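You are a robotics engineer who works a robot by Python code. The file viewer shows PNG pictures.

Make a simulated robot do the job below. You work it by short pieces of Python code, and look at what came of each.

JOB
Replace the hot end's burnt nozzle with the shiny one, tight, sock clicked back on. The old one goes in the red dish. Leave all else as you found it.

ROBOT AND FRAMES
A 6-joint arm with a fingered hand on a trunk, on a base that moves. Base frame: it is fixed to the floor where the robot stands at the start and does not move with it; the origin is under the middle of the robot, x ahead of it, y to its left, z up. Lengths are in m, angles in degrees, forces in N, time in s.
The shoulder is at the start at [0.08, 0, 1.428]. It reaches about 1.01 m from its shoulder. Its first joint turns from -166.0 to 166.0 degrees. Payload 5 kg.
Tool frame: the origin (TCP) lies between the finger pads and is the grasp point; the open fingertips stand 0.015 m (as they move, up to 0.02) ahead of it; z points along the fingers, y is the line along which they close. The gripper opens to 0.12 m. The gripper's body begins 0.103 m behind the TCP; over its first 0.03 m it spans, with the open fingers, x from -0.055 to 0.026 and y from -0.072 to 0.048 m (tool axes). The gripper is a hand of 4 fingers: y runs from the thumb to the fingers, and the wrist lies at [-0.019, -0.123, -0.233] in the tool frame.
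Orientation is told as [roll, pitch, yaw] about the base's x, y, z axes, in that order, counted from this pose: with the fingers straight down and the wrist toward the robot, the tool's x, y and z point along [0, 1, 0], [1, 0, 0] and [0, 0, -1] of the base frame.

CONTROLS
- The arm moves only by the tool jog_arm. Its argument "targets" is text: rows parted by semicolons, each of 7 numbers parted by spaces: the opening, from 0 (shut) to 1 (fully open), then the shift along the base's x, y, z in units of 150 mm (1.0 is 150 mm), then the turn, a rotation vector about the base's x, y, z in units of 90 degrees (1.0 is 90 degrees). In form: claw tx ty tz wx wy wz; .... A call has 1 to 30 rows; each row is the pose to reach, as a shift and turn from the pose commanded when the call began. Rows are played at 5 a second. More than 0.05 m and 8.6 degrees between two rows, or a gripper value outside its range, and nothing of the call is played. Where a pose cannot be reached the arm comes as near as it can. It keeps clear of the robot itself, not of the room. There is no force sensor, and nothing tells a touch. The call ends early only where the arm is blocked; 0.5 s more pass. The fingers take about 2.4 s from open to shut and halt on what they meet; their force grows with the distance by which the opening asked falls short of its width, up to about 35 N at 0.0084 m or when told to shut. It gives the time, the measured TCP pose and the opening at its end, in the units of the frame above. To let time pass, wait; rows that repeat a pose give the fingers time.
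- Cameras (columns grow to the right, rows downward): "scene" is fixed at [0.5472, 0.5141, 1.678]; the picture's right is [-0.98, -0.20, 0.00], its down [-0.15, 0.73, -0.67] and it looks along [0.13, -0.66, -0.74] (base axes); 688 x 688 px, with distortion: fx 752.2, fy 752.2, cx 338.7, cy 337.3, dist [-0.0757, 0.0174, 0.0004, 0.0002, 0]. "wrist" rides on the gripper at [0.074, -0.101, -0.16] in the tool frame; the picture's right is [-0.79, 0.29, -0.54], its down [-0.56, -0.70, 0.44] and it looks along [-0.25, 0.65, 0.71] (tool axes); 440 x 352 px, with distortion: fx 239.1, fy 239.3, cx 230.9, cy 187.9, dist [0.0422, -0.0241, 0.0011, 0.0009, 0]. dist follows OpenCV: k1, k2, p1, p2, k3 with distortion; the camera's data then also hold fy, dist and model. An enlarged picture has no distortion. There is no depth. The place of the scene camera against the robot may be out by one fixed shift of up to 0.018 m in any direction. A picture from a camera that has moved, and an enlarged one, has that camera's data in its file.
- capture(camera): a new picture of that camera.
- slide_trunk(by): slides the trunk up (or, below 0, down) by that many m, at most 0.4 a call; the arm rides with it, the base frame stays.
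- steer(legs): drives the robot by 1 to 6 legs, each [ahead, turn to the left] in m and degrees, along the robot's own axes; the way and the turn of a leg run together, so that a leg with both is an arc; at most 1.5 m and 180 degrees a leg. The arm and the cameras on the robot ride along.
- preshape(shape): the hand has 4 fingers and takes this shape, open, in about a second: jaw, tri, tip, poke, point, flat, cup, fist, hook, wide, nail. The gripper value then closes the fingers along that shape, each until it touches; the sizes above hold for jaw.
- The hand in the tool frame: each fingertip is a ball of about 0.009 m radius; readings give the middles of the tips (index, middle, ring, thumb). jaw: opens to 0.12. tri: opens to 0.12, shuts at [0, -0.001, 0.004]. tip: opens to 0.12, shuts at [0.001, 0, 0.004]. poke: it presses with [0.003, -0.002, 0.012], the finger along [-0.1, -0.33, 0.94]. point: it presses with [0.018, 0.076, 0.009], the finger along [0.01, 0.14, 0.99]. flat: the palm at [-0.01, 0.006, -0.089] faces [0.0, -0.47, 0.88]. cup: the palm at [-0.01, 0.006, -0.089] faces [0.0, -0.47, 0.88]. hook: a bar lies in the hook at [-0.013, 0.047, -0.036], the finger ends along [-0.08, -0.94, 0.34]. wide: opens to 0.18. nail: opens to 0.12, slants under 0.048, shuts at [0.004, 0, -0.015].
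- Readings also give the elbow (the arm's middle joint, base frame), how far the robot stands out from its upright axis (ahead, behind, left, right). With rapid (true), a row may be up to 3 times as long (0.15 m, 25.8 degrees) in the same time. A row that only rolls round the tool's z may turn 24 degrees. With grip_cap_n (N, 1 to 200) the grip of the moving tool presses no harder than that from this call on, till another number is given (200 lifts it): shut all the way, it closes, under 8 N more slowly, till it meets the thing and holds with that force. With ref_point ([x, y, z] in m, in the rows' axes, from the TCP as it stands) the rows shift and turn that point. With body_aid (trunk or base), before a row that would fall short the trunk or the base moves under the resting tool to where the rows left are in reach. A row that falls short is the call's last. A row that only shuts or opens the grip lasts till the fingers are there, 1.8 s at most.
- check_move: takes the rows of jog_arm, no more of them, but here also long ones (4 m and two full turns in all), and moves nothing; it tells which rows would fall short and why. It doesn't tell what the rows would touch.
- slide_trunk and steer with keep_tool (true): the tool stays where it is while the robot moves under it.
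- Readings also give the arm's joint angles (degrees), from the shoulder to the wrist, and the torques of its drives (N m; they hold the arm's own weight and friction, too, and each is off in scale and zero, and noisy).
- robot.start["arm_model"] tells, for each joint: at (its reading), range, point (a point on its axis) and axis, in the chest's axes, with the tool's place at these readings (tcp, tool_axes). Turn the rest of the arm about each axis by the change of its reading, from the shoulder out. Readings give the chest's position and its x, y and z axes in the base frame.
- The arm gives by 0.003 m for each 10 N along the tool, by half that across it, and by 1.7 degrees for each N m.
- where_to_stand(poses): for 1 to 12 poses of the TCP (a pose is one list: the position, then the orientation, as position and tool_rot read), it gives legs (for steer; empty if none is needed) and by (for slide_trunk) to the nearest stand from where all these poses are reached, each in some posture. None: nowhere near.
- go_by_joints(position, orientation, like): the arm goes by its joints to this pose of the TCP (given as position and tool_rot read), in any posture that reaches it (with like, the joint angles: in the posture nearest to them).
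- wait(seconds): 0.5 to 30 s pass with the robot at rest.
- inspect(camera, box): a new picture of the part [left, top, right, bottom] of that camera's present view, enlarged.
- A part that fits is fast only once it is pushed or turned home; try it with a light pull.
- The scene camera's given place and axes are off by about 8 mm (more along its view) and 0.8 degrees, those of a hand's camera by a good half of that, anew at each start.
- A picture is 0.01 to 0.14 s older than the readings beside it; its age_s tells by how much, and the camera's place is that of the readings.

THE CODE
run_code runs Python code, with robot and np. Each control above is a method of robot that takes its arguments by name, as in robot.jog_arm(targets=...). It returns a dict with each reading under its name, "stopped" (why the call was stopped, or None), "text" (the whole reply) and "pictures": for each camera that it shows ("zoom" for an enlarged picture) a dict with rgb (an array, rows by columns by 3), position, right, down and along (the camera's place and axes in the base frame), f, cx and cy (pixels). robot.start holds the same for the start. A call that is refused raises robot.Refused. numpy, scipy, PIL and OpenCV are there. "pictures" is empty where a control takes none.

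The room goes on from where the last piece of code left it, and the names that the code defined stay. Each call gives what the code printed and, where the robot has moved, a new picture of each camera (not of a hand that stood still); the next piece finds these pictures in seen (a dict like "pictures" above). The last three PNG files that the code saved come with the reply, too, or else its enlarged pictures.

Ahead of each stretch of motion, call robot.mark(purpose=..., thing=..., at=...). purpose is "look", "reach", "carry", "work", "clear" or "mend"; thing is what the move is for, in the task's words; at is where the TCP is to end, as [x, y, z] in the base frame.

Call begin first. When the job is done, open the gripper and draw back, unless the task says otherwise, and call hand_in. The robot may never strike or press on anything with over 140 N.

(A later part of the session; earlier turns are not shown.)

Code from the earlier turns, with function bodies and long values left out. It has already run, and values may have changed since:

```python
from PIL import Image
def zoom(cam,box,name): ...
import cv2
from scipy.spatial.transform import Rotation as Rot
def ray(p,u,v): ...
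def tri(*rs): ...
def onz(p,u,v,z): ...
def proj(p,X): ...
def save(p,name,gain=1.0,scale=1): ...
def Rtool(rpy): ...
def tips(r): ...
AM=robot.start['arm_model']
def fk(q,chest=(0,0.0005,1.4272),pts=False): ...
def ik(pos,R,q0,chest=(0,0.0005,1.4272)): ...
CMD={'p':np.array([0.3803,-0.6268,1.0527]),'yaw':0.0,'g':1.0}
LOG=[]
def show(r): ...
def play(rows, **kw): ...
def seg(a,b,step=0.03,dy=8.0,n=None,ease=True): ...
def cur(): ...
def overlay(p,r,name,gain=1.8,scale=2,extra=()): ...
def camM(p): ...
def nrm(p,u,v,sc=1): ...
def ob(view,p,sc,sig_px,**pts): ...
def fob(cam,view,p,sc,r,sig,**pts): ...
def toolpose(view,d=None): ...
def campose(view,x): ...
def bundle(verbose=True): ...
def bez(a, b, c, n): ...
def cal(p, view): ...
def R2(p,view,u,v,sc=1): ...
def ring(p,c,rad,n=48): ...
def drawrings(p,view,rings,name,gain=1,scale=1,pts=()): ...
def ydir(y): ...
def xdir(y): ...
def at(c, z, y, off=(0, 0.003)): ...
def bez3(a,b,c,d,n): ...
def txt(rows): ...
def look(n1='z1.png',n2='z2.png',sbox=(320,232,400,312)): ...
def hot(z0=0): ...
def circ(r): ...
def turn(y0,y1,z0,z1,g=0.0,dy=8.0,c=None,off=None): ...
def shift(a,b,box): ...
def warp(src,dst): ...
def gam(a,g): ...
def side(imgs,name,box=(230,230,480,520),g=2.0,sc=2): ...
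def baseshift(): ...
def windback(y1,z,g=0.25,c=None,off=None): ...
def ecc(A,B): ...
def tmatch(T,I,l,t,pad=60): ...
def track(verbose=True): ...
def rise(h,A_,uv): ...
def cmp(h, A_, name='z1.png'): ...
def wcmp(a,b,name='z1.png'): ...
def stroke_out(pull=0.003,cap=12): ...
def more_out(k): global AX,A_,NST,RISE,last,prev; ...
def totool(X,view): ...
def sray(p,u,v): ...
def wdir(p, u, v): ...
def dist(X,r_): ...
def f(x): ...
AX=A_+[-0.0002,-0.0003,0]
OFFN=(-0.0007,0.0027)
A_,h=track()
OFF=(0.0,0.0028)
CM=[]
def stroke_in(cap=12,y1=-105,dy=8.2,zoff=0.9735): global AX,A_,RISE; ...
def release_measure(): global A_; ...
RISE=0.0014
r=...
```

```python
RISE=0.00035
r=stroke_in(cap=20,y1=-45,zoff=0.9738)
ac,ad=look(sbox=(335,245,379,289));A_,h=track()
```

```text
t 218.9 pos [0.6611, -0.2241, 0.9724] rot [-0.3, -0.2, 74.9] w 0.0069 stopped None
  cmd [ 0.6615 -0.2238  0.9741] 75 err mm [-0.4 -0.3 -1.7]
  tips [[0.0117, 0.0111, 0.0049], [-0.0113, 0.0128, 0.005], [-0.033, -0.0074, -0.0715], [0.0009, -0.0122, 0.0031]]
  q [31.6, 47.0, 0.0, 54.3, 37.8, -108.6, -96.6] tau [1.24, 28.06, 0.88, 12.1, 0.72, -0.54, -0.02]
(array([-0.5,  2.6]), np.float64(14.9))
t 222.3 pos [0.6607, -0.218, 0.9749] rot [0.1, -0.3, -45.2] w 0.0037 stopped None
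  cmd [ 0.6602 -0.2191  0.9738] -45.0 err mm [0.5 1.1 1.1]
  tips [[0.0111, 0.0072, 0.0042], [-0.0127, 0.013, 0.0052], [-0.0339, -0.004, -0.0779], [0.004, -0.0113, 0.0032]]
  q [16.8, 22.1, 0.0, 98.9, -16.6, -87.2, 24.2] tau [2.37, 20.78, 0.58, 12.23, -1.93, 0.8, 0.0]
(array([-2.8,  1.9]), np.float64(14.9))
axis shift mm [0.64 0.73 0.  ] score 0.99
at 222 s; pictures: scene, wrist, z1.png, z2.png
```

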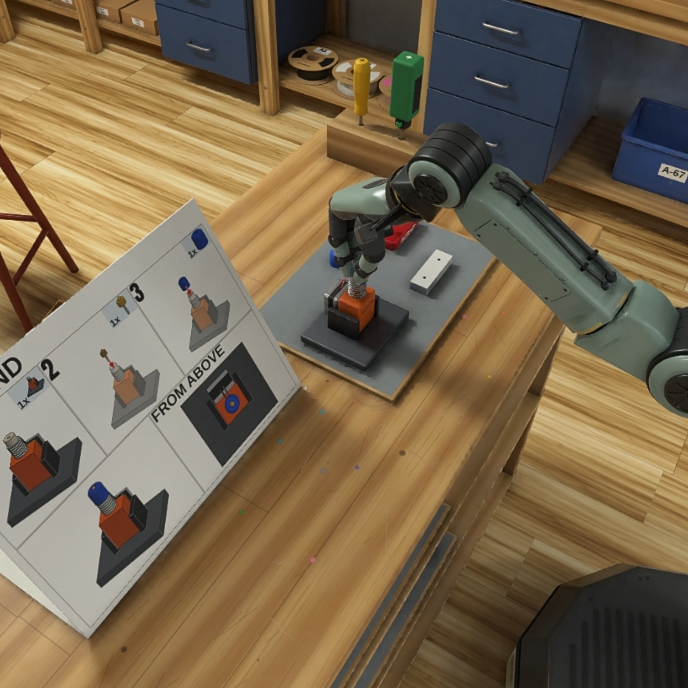

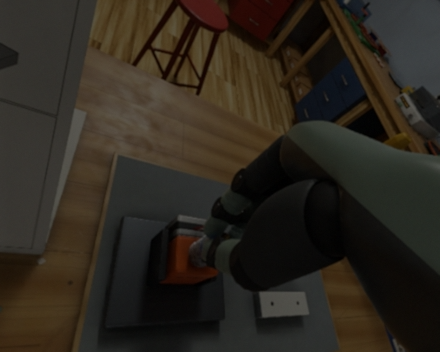

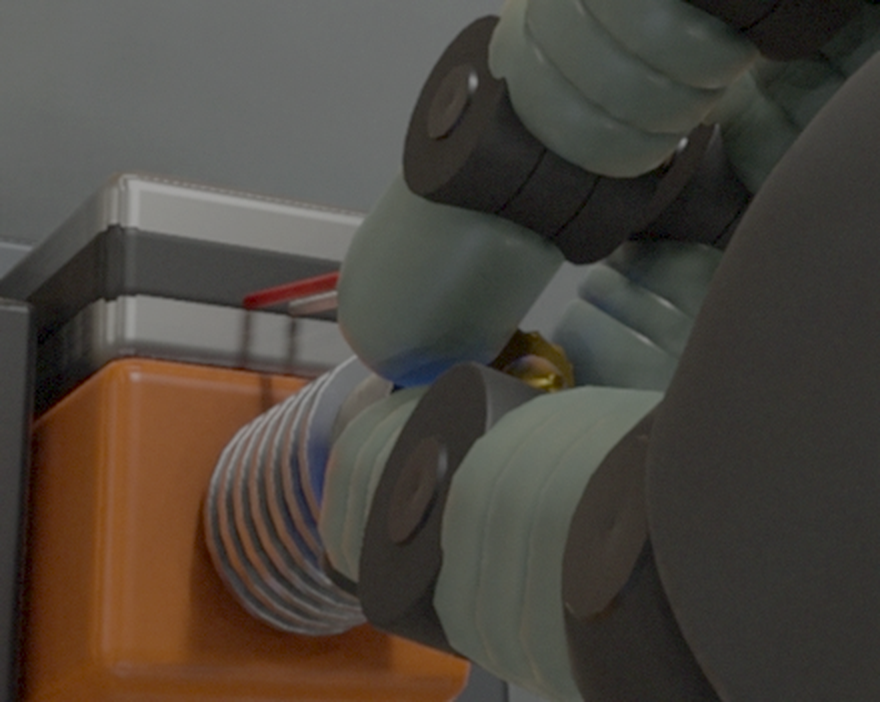

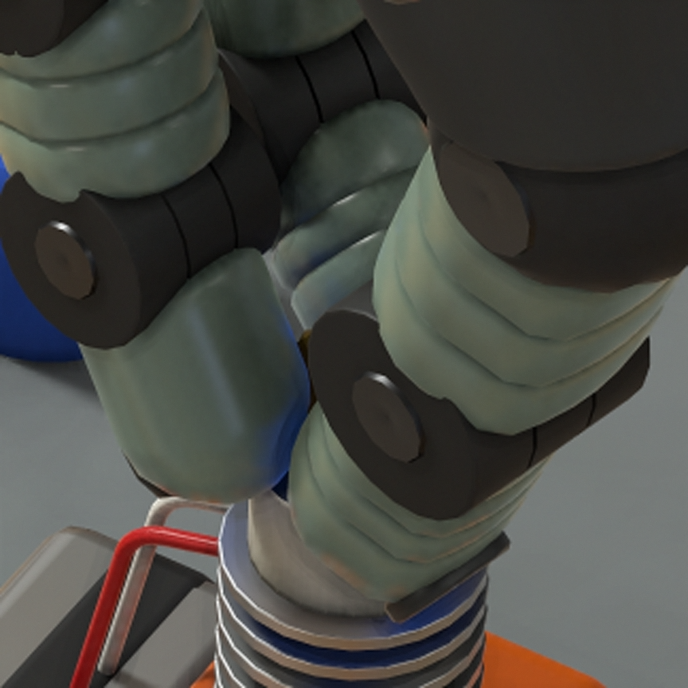

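```python
TE=[ac]
def teeth(ims,name='z1.png',box=(225,140,305,215)):
    l,t,r_,b=box
    Image.fromarray(np.hstack([cv2.resize(gam(cv2.GaussianBlur(i['rgb'],(0,0),0.5)[t:b,l:r_],2.2),None,fx=6,fy=6,interpolation=cv2.INTER_CUBIC) for i in ims])).save(name)
z=CMD['p'][2];AX=A_+[-0.0001,-0.0001,0]
for y0,y1 in ((-45,-75),(-75,-105)):
    r=play(turn(y0,y1,z,z,dy=6));print(circ(r))
    w=robot.inspect(camera='wrist',box=[170,195,260,275])['pictures']['zoom'];TE.append(w)
A_,h=track()
save(w,'y2.png',1.8,2);teeth(TE,'y1.png')
```

```text
t 223.6 pos [0.6635, -0.2178, 0.9733] rot [0.1, -0.8, -75.2] w 0.0057 stopped None
  cmd [ 0.6615 -0.2185  0.9738] -75.0 err mm [ 2.   0.7 -0.4]
  tips [[0.0112, 0.0067, 0.0039], [-0.0133, 0.0151, 0.0053], [-0.0339, -0.004, -0.0779], [0.001, -0.0098, 0.0024]]
  q [10.9, 27.3, 0.0, 90.1, -33.7, -97.3, 53.9] tau [3.24, 21.53, 1.09, 12.06, -2.71, -0.53, -0.11]
(array([-3.3,  4.3]), np.float64(14.7))
t 225.0 pos [0.6641, -0.2186, 0.9722] rot [0.1, -0.6, -105.1] w 0.0068 stopped None
  cmd [ 0.663  -0.2185  0.9738] -105.0 err mm [ 1.1 -0.1 -1.6]
  tips [[0.0108, 0.0067, 0.0033], [-0.0142, 0.0138, 0.0043], [-0.0339, -0.004, -0.0779], [-0.002, -0.0103, 0.0032]]
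  q [8.8, 36.3, 0.0, 74.3, -40.2, -109.8, 81.9] tau [2.42, 25.54, 0.78, 11.38, -2.91, -1.02, 0.03]
(array([-3.4,  4.1]), np.float64(14.5))
axis shift mm [-0.52  0.31  0.  ] score 0.99
at 225 s; pictures: scene, wrist, y2.png, y1.png
```

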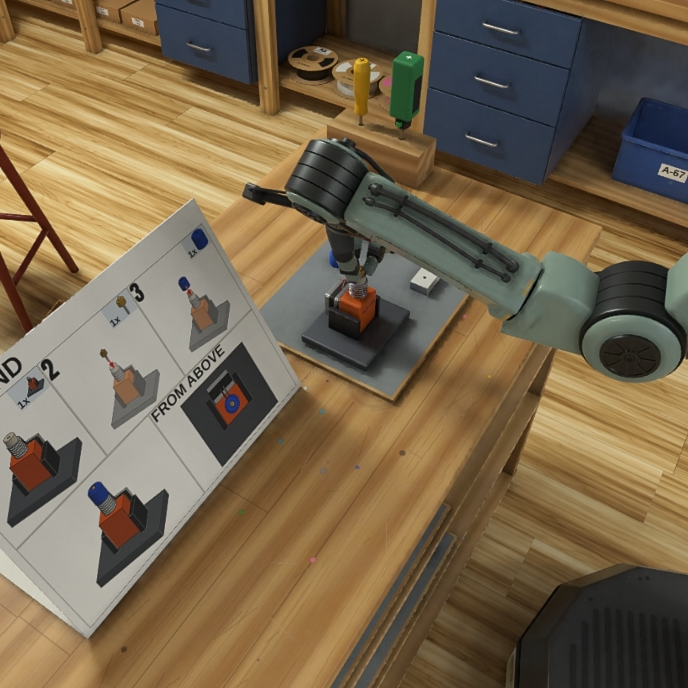

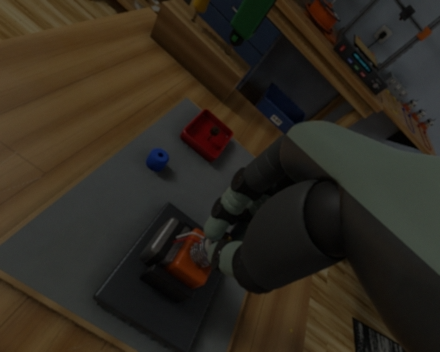

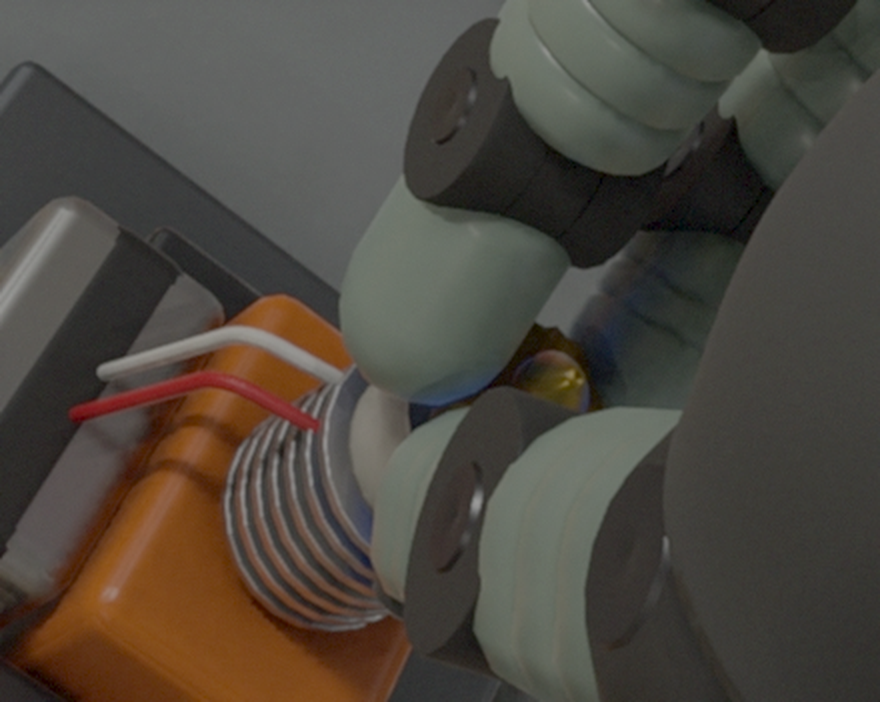

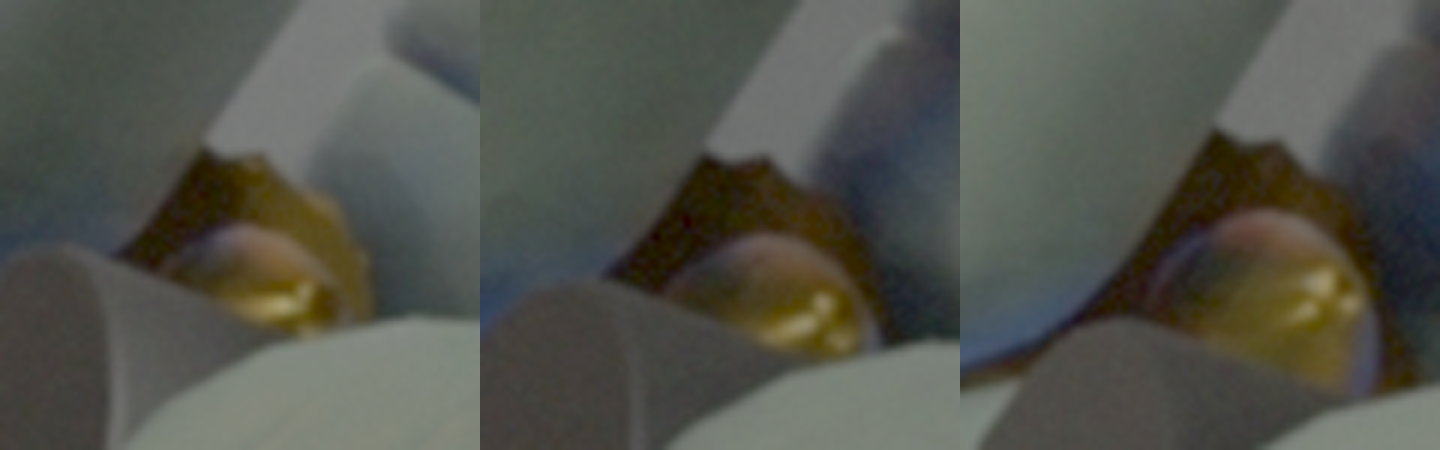

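```python
release_measure()
Image.fromarray(np.hstack([CM[-1][:,:510]]+[c[:,510:] for c in CM[-2:]])).save('cmp2.png')
hb=zoom('scene',[290,285,420,385],'zb2.png')
```

```text
t 226.6 pos [0.6626, -0.2197, 0.973] rot [0.0, -0.2, -105.0] w 0.0323 stopped None
  cmd [ 0.663  -0.2185  0.9738] -105.0 err mm [-0.4 -1.2 -0.8]
  tips [[0.0107, 0.0239, 0.0049], [-0.0119, 0.0242, 0.0057], [-0.0329, -0.0094, -0.0658], [-0.0005, -0.0251, 0.0028]]
  q [9.0, 36.3, 0.0, 74.4, -39.8, -110.0, 81.7] tau [0.78, 25.37, 0.83, 11.97, -1.67, 0.29, 0.03]
axis shift mm [-0.58  0.24  0.  ] score 0.99
at 227 s; pictures: scene, wrist, cmp2.png, zb2.png
```

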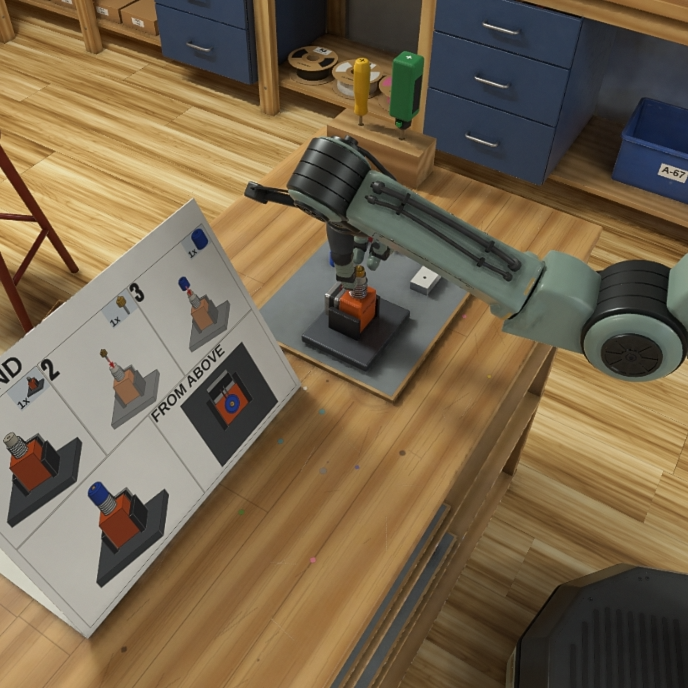

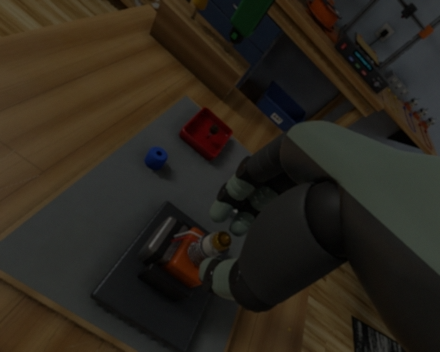

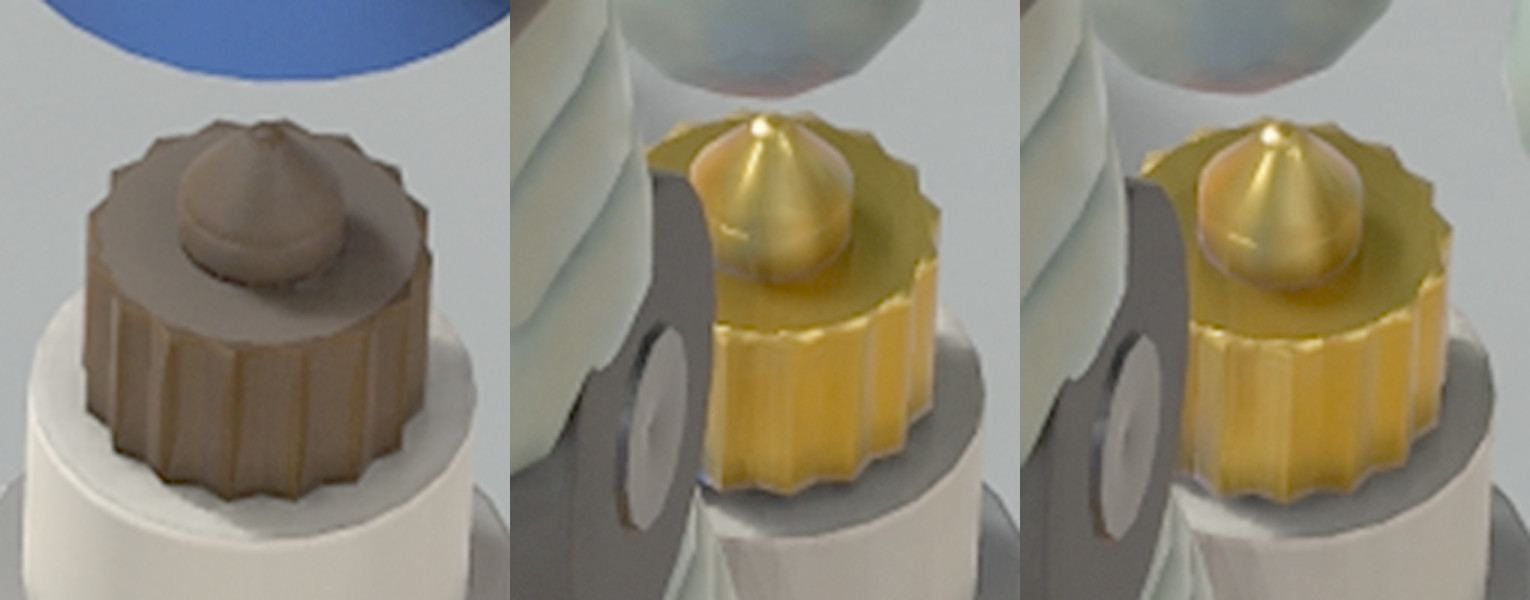

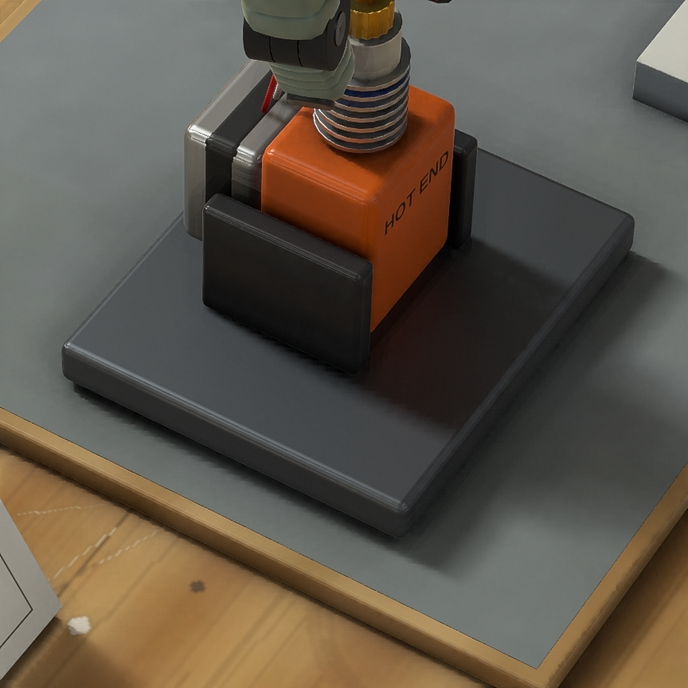

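```python
AX=A_+[0,-0.0002,0];OFF=(0.0,0.0028);z=0.9738
robot.mark(purpose='work',thing='shiny nozzle',at=list(at(AX,z,-28,OFF)))
rows=windback(16,z)[1:]
r=play(rows+[(0,rows[-1][1],16)],grip_cap_n=24);print(circ(r))
def sz(): return robot.inspect(camera='scene',box=[336,248,380,292])['pictures']['zoom']
SS=[sz()]
for y0,y1 in ((16,5),(5,-6)):
    r=play(turn(y0,y1,z,z,dy=5.6)+[(0,at(AX,z,y1,OFF),y1)]);print(circ(r));SS.append(sz())
A_,h=track()
side([s_['rgb'] for s_ in SS],'y1.png',box=(260,240,480,500),g=1.6)
```

```text
t 230.5 pos [0.6579, -0.223, 0.9729] rot [-0.1, -0.5, 15.9] w 0.0041 stopped None
  cmd [ 0.6584 -0.2225  0.9738] 16 err mm [-0.5 -0.5 -0.9]
  tips [[0.0119, 0.0098, 0.0047], [-0.0115, 0.0135, 0.0047], [-0.0331, -0.0086, -0.0719], [-0.0001, -0.0117, 0.0031]]
  q [30.7, 27.1, 0.0, 90.4, 26.2, -89.8, -40.3] tau [1.16, 22.11, 0.79, 12.49, -0.09, 0.47, -0.02]
(array([-1.2,  3. ]), np.float64(14.7))
t 231.6 pos [0.6572, -0.2217, 0.9737] rot [-0.2, -0.1, 5.1] w 0.0029 stopped None
  cmd [ 0.6583 -0.222   0.9738] 5 err mm [-1.1  0.3 -0.1]
  tips [[0.0119, 0.0083, 0.005], [-0.0125, 0.0114, 0.0048], [-0.0334, -0.0039, -0.0778], [-0.0005, -0.0109, 0.0038]]
  q [28.9, 24.7, 0.0, 94.4, 19.7, -87.2, -29.4] tau [0.88, 23.17, 0.08, 13.09, -0.16, 1.04, -0.16]
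(array([-1.2,  3.1]), np.float64(14.0))
t 232.7 pos [0.6561, -0.2206, 0.9736] rot [-0.2, 0.0, -5.9] w 0.0031 stopped None
  cmd [ 0.6583 -0.2215  0.9738] -6 err mm [-2.2  0.9 -0.2]
  tips [[0.0117, 0.0071, 0.0053], [-0.011, 0.0144, 0.0062], [-0.0334, -0.0039, -0.0778], [-0.0029, -0.0107, 0.0028]]
  q [26.7, 22.8, 0.0, 97.5, 12.2, -85.1, -18.0] tau [2.27, 21.84, 1.45, 13.11, -0.77, 1.59, 0.01]
(array([-2. ,  3.4]), np.float64(14.2))
axis shift mm [-0.53  0.16  0.  ] score 0.99
at 233 s; pictures: scene, wrist, y1.png
```

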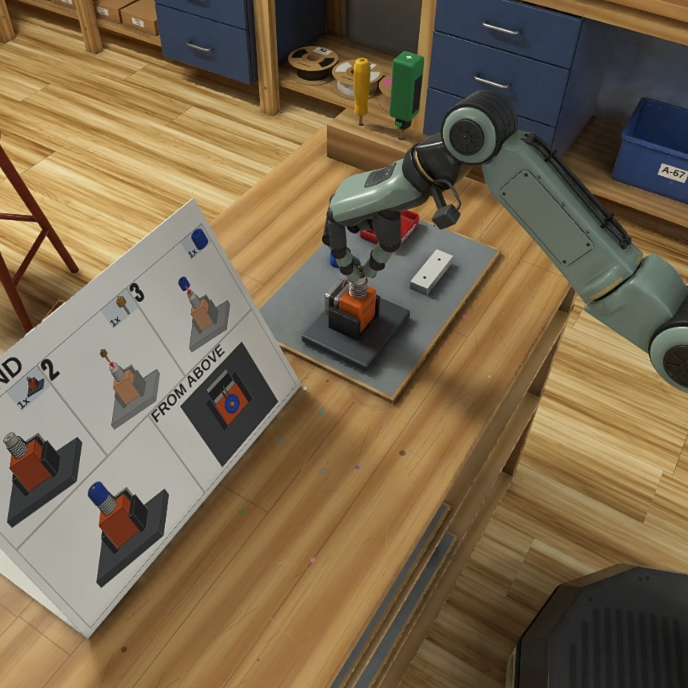

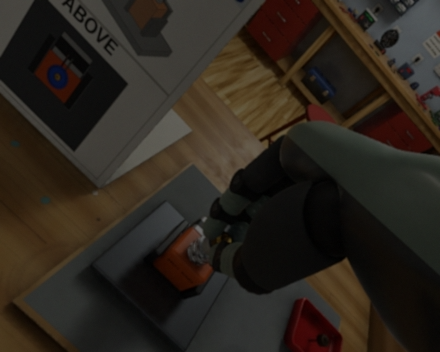

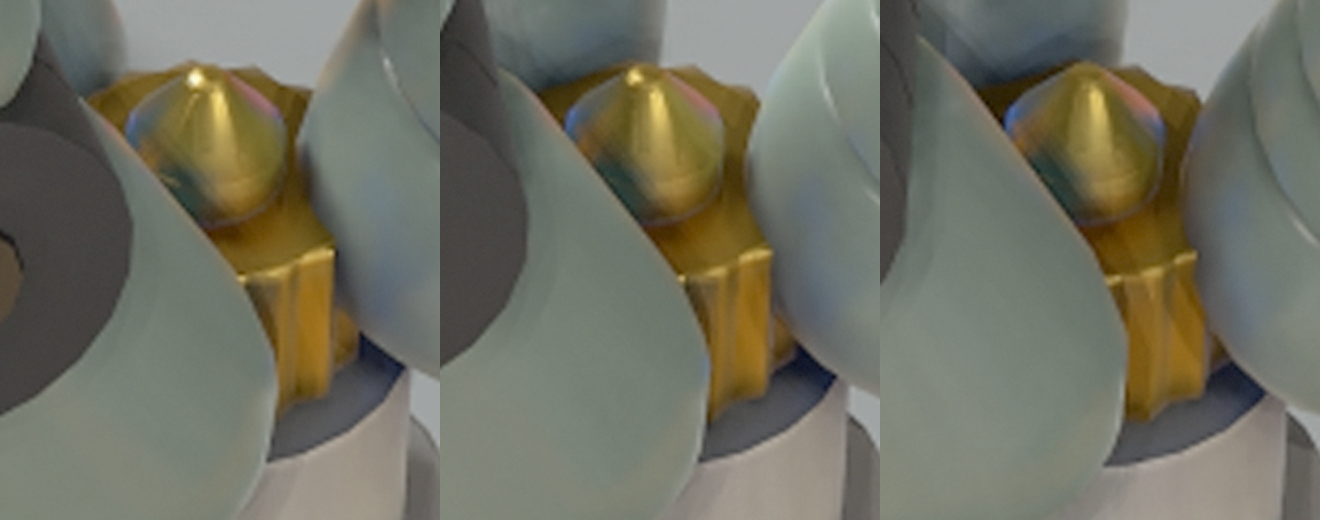

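```python
for y0,y1 in ((-6,-16),(-16,-26)):
    r=play(turn(y0,y1,z,z,dy=5.6)+[(0,at(AX,z,y1,OFF),y1)]);print(circ(r));SS.append(sz())
A_,h=track()
side([s_['rgb'] for s_ in SS[-3:]],'y1.png',box=(260,240,480,500),g=1.6)
```

```text
t 233.8 pos [0.6577, -0.22, 0.9724] rot [-0.2, -0.3, -15.6] w 0.0041 stopped None
  cmd [ 0.6584 -0.221   0.9738] -16 err mm [-0.7  1.  -1.4]
  tips [[0.0108, 0.006, 0.0046], [-0.013, 0.0136, 0.0044], [-0.0334, -0.0039, -0.0778], [-0.0039, -0.0108, 0.0022]]
  q [24.4, 21.7, 0.0, 99.3, 5.3, -84.1, -7.6] tau [3.14, 23.06, 1.33, 12.55, -1.09, 1.77, -0.02]
(array([-3.2,  3.4]), np.float64(14.2))
t 234.7 pos [0.6591, -0.218, 0.974] rot [0.2, -0.8, -25.5] w 0.004 stopped None
  cmd [ 0.6586 -0.2205  0.9738] -26 err mm [0.5 2.5 0.2]
  tips [[0.0113, 0.0047, 0.0029], [-0.013, 0.0145, 0.006], [-0.0334, -0.0039, -0.0778], [-0.0028, -0.0114, 0.0023]]
  q [21.9, 20.9, 0.0, 100.4, -2.1, -83.7, 3.3] tau [4.61, 22.71, 0.95, 13.05, -1.98, 1.73, -0.06]
(array([-3.4,  3.3]), np.float64(14.7))
axis shift mm [-0.53 -0.04  0.  ] score 0.99
at 235 s; pictures: scene, wrist, y1.png
```

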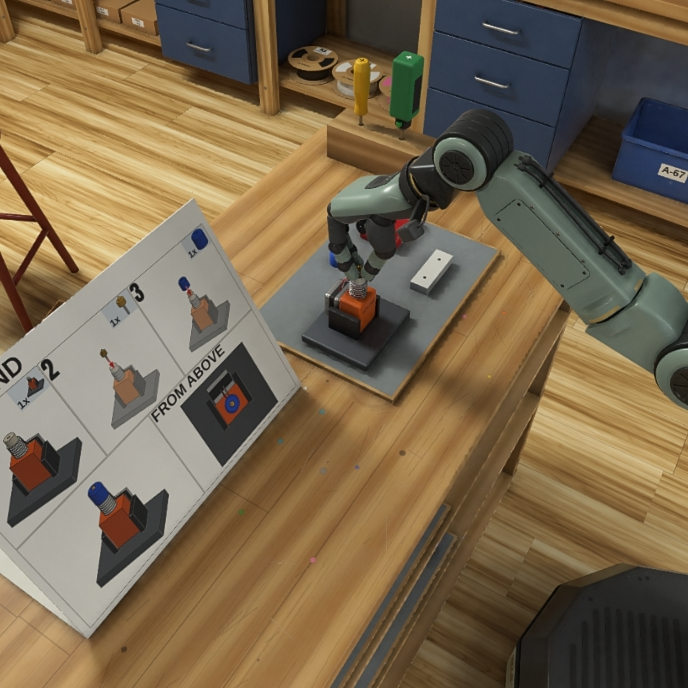

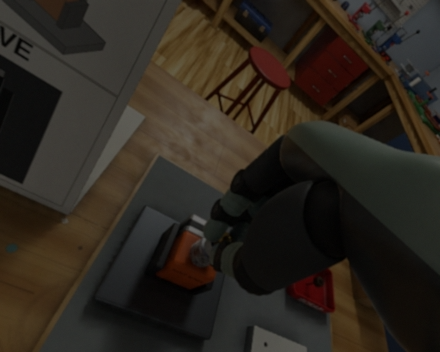

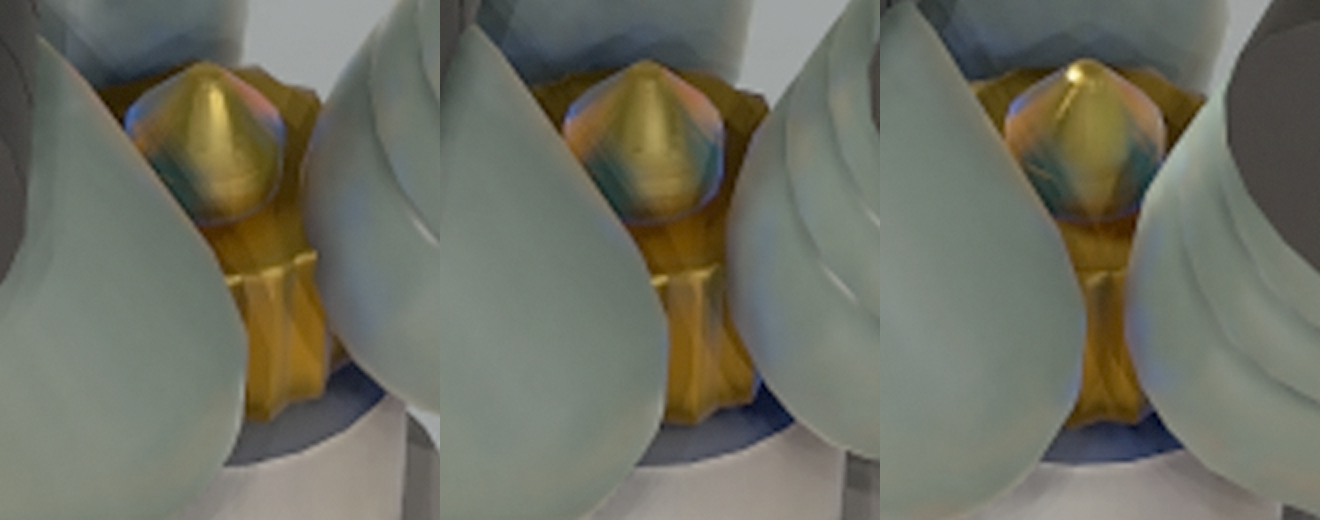

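```python
OFF2=(-0.0008,0.0028)
r=play([(0,at(AX,z,-26,OFF),-26)]+turn(-26,-42,z,z,dy=4,off=OFF2)+[(0,at(AX,z,-42,OFF2),-42)],grip_cap_n=35);print(circ(r));SS.append(sz())
A_,h=track()
side([s_['rgb'] for s_ in SS[-3:]],'y1.png',box=(260,240,480,500),g=1.6)
```

```text
t 236.2 pos [0.6591, -0.218, 0.9743] rot [0.3, -0.6, -41.7] w 0.0021 stopped None
  cmd [ 0.6596 -0.2193  0.9738] -42 err mm [-0.5  1.3  0.5]
  tips [[0.01, 0.0019, 0.003], [-0.0125, 0.0154, 0.0059], [-0.0334, -0.0039, -0.0778], [-0.005, -0.0102, 0.002]]
  q [17.7, 21.4, 0.0, 99.7, -14.1, -86.0, 20.6] tau [3.76, 21.67, 0.94, 13.14, -2.3, 1.19, 0.04]
(array([-4.1,  4. ]), np.float64(14.2))
axis shift mm [-0.6 -0.5  0. ] score 0.99
at 236 s; pictures: scene, wrist, y1.png
```

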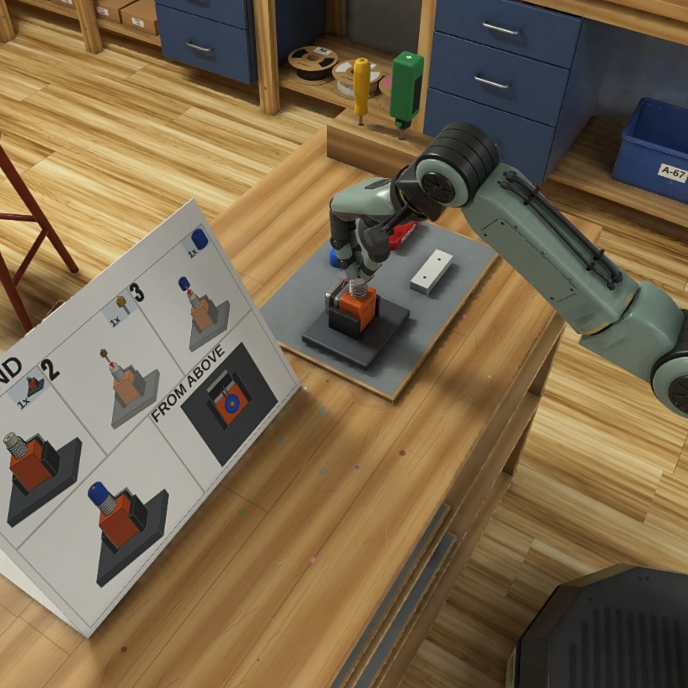

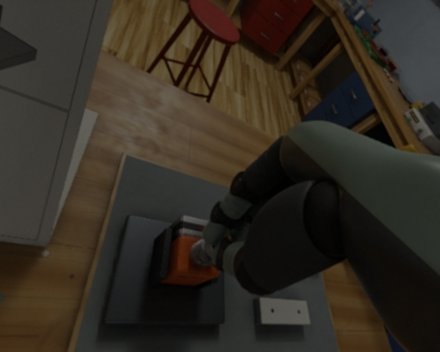

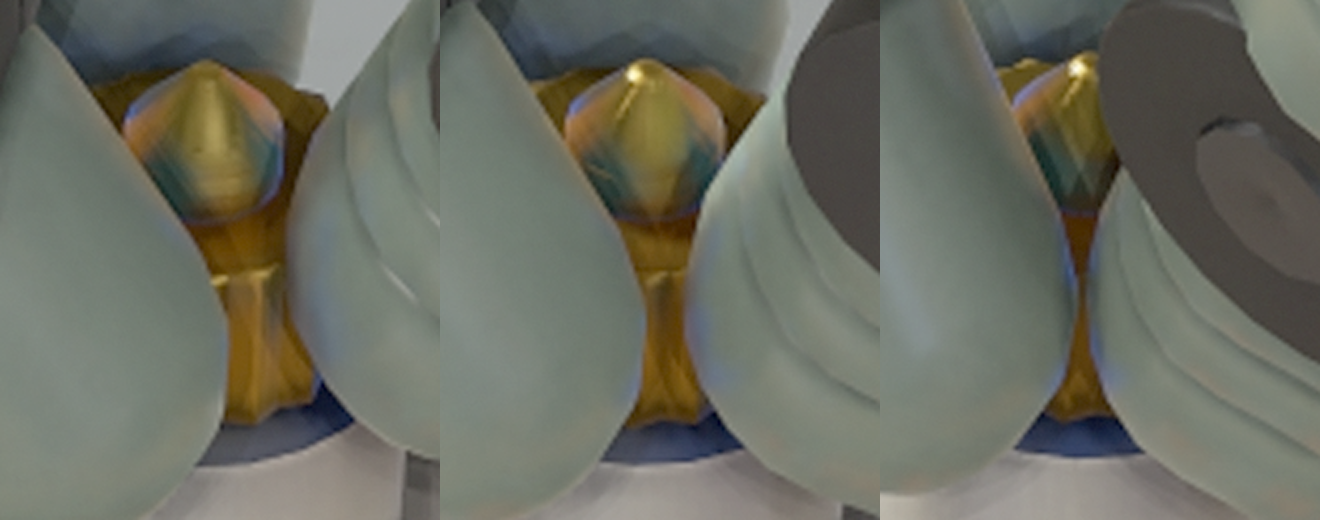

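```python
robot.mark(purpose='clear',thing='shiny nozzle',at=list(CMD['p']))
release_measure()
Image.fromarray(np.hstack([CM[-1][:,:510]]+[c[:,510:] for c in CM[-2:]])).save('cmp3.png')
SS.append(sz());side([s_['rgb'] for s_ in (SS[0],SS[4],SS[-1])],'y1.png',box=(260,240,480,500),g=1.6)
```

```text
t 237.9 pos [0.6591, -0.2204, 0.9745] rot [-0.1, 0.1, -42.0] w 0.0317 stopped None
  cmd [ 0.6596 -0.2193  0.9738] -42 err mm [-0.5 -1.1  0.7]
  tips [[0.0105, 0.0233, 0.0054], [-0.0104, 0.024, 0.0051], [-0.0335, -0.0075, -0.0653], [-0.0021, -0.0256, 0.0034]]
  q [17.7, 21.9, 0.0, 99.3, -14.4, -86.9, 20.6] tau [0.55, 21.14, 1.39, 12.26, -0.91, 1.26, 0.02]
axis shift mm [-0.61 -0.5  -0.  ] score 0.99
at 238 s; pictures: scene, wrist, cmp3.png, y1.png
```

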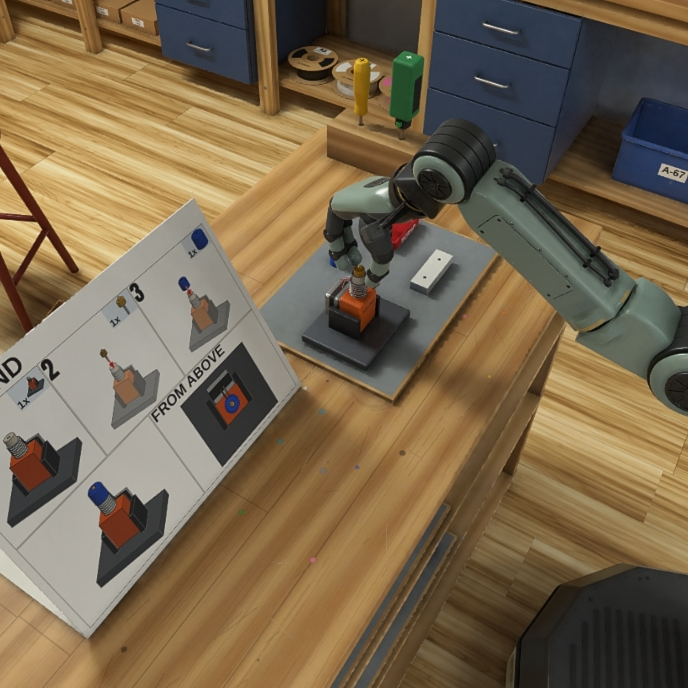

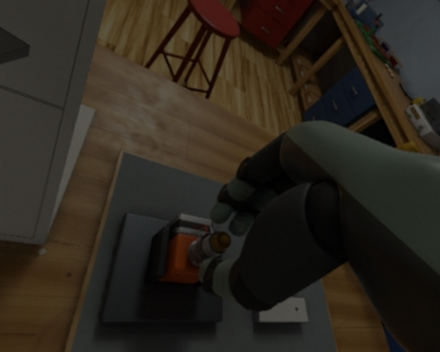

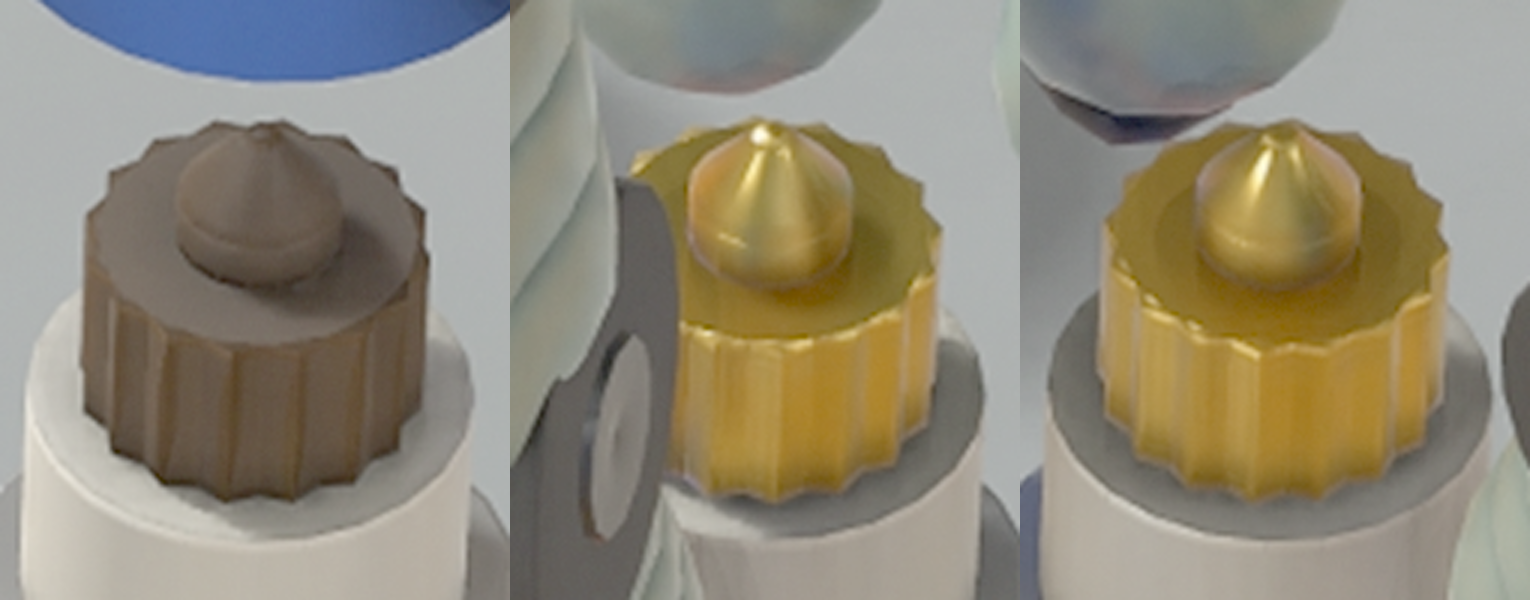

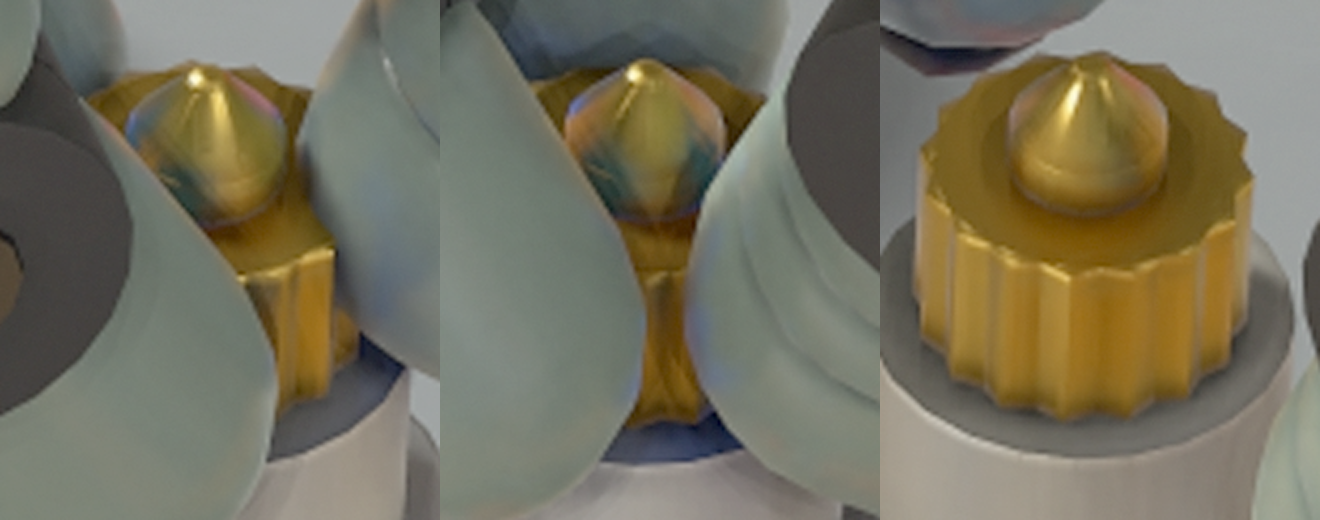

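```python
def jac(q,pt):
    T=np.eye(4);J=[]
    for i in range(7):
        a=np.array(AM['axis'][i]);p=np.array(AM['point'][i])
        if np.linalg.norm(a)<.5: J.append(np.zeros(6));continue
        aw=T[:3,:3]@a;pw=(T@np.r_[p,1])[:3]+[0,0.0005,1.4272]
        J.append(np.r_[np.cross(aw,pt-pw),aw])
        R=Rot.from_rotvec(a/np.linalg.norm(a)*np.radians(q[i]-AM['at'][i])).as_matrix()
        M=np.eye(4);M[:3,:3]=R;M[:3,3]=p-R@p;T=T@M
    return np.array(J)
# gravity model of the three wrist drives from unloaded readings
free=[r for c,r in LOG if r['width']>0.025]
def feat(r):
    q=r['joint angles'];p,R=fk(q);J=jac(q,p)[4:]
    g=np.array([0,0,1.]);F=[J[:,:3]@g]+[J[:,3:]@np.cross(R[:,k],g) for k in range(3)]
    return np.c_[np.array(F).T,np.eye(3)]
A=np.vstack([feat(r) for r in free]);b=np.concatenate([r['joint torques'][4:] for r in free])
w=np.linalg.lstsq(A,b,rcond=1e-3)[0];print('resid',(A@w-b).reshape(-1,3).std(0))
t1_0=np.mean([r['joint torques'][0] for r in free])
for c,r in LOG:
    if 24<r['time_s']<32 or r['time_s']>218:
        q=r['joint angles'];J=jac(q,np.r_[A_[:2],0.97]);d=np.r_[r['joint torques'][0]-t1_0,np.array(r['joint torques'][4:])-feat(r)@w]
        M=J[[0,4,5,6]][:,[0,1,2,5]];W=np.diag(1/np.array([.5,.15,.15,.05]))
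        M2=np.vstack([W@M,[0,0,1/2.,0]]);s_=np.linalg.lstsq(M2,np.r_[W@d,0],rcond=None)[0]
        print(r['time_s'],round(c['yaw']),'w',r['width'],'F',s_[:3].round(1),'Mz',round(s_[3],2))
```

```text
resid [0.0683 0.0569 0.0401]
24.1 -105 w 0.0052 F [ 1.5  1.7 -0.8] Mz -0.01
26.2 -57 w 0.0041 F [ 6.9  2.5 -0.8] Mz 0.0
28.3 -1 w 0.0032 F [4.8 0.6 0.2] Mz -0.03
29.5 10 w 0.0034 F [5.5 1.6 1.2] Mz 0.03
31.6 75 w 0.0035 F [ 1.8  3.8 -1.2] Mz 0.02
218.9 75 w 0.0069 F [-0.8 -0.7  0.4] Mz 0.03
222.3 -45 w 0.0037 F [-2.7 -2.2  0.5] Mz -0.21
223.6 -75 w 0.0057 F [-5.9 -2.1  0.4] Mz -0.2
225.0 -105 w 0.0068 F [-5.2 -1.4  2.1] Mz -0.22
226.6 -105 w 0.0323 F [ 0.5 -0.2 -0.6] Mz -0.04
230.5 16 w 0.0041 F [-1.8 -0.9 -1.7] Mz -0.07
231.6 5 w 0.0029 F [-0.1 -1.4 -1.4] Mz 0.09
232.7 -6 w 0.0031 F [ 0.4 -3.  -0.4] Mz -0.17
233.8 -16 w 0.0041 F [ 0.3 -3.8  0.3] Mz -0.15
234.7 -26 w 0.004 F [-0.5 -5.9  0.1] Mz -0.2
236.2 -42 w 0.0021 F [-1.7 -4.5  0.2] Mz -0.28
237.9 -42 w 0.0317 F [-0.1 -0.   0.2] Mz -0.05
at 238 s; pictures: none, as the robot has not moved
```

```python
SK=np.array([0.7165,-0.3610,0]);OFS=(0.0,0.0018)
robot.mark(purpose='reach',thing='sock',at=list(at(SK,0.8665,-20,OFS)))
p0=CMD['p'].copy();end=at(SK,0.905,-20,OFS)
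rows=[(0.27,p0+[0,0,0.01],-42),(0.3,p0+[0,0,0.026],-41)]
rows+=bez3(rows[-1],(0.36,[0.672,-0.25,1.03],-35),(0.42,[end[0],end[1],1.01],-20),(0.42,end,-20),10)
r=play(rows);VS=(CMD['p'].copy(),-20.0)
k3=zoom('wrist',[150,180,280,284],'z1.png');save(k3,'z1.png',1.8,2)
k4=zoom('scene',[300,215,376,291],'z2.png')
```

```text
t 240.8 pos [0.7142, -0.3607, 0.9042] rot [-0.3, 0.2, -19.9] w 0.0504 stopped None
  cmd [ 0.7148 -0.3604  0.905 ] -20.0 err mm [-0.6 -0.3 -0.8]
  tips [[0.0108, 0.0345, 0.0046], [-0.0104, 0.034, 0.0058], [-0.0335, -0.0075, -0.0653], [-0.0002, -0.035, 0.0028]]
  q [33.3, 36.2, 0.0, 62.8, 8.8, -63.2, -14.9] tau [0.23, 27.38, 1.12, 13.86, -0.12, 1.16, 0.05]
at 241 s; pictures: scene, wrist, z1.png, z2.png
```

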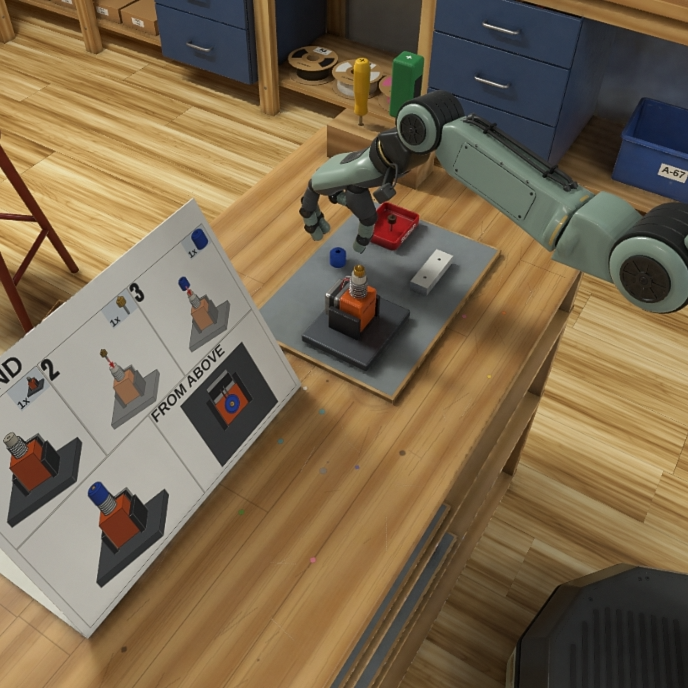

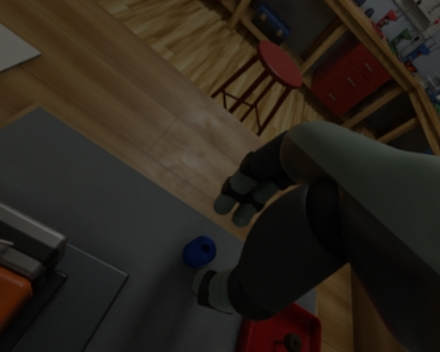

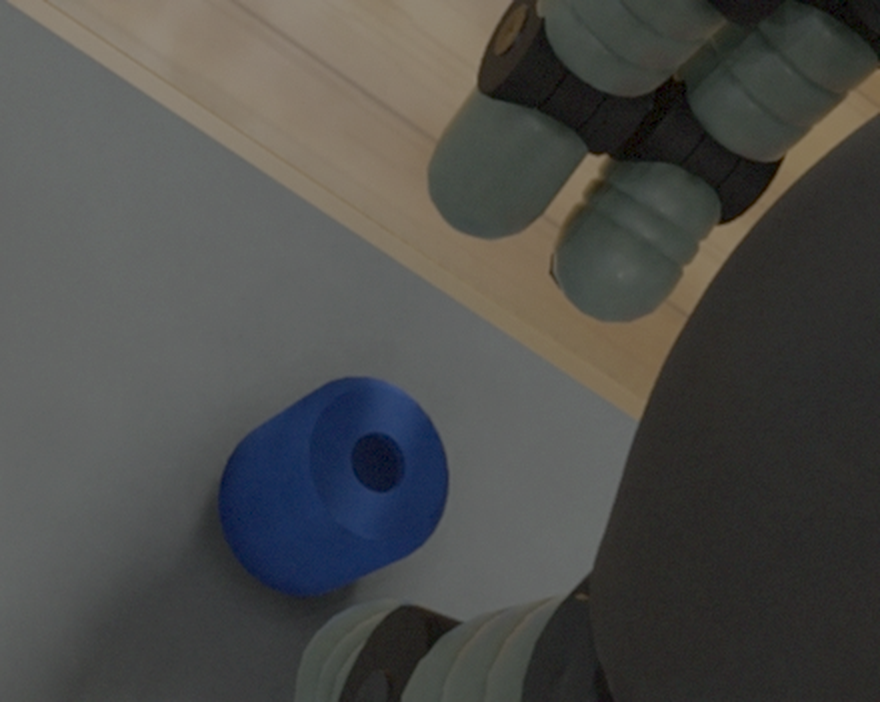

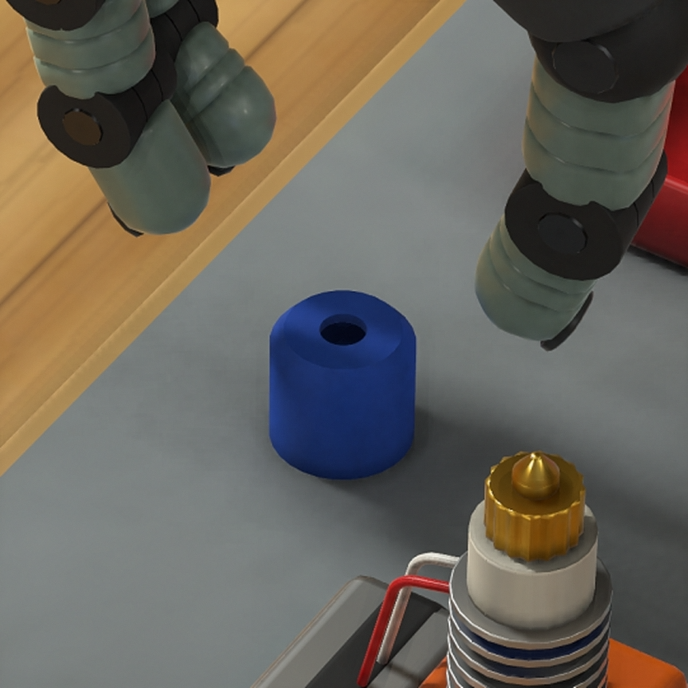

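```python
print(tri(R2(k4,'S',343,329),R2(k3,VS,378,462,2)))
print(onz(cal(k4,'S'),343,329,0.8745),onz(cal(k3,VS),378.5/2-.5,462.5/2-.5,0.8745))
c=onz(cal(k4,'S'),343,329,0.8745)
drawrings(k4,'S',[(c,0.0104),(np.r_[c[:2],0.8502],0.0127)],'z1.png')
```

```text
(array([ 0.7175, -0.3602,  0.8741]), [0.0002459221612533862, 0.00024592216125331716])
[ 0.7171 -0.3595  0.8745] [ 0.7175 -0.3601  0.8745]
at 241 s; pictures: z1.png
```

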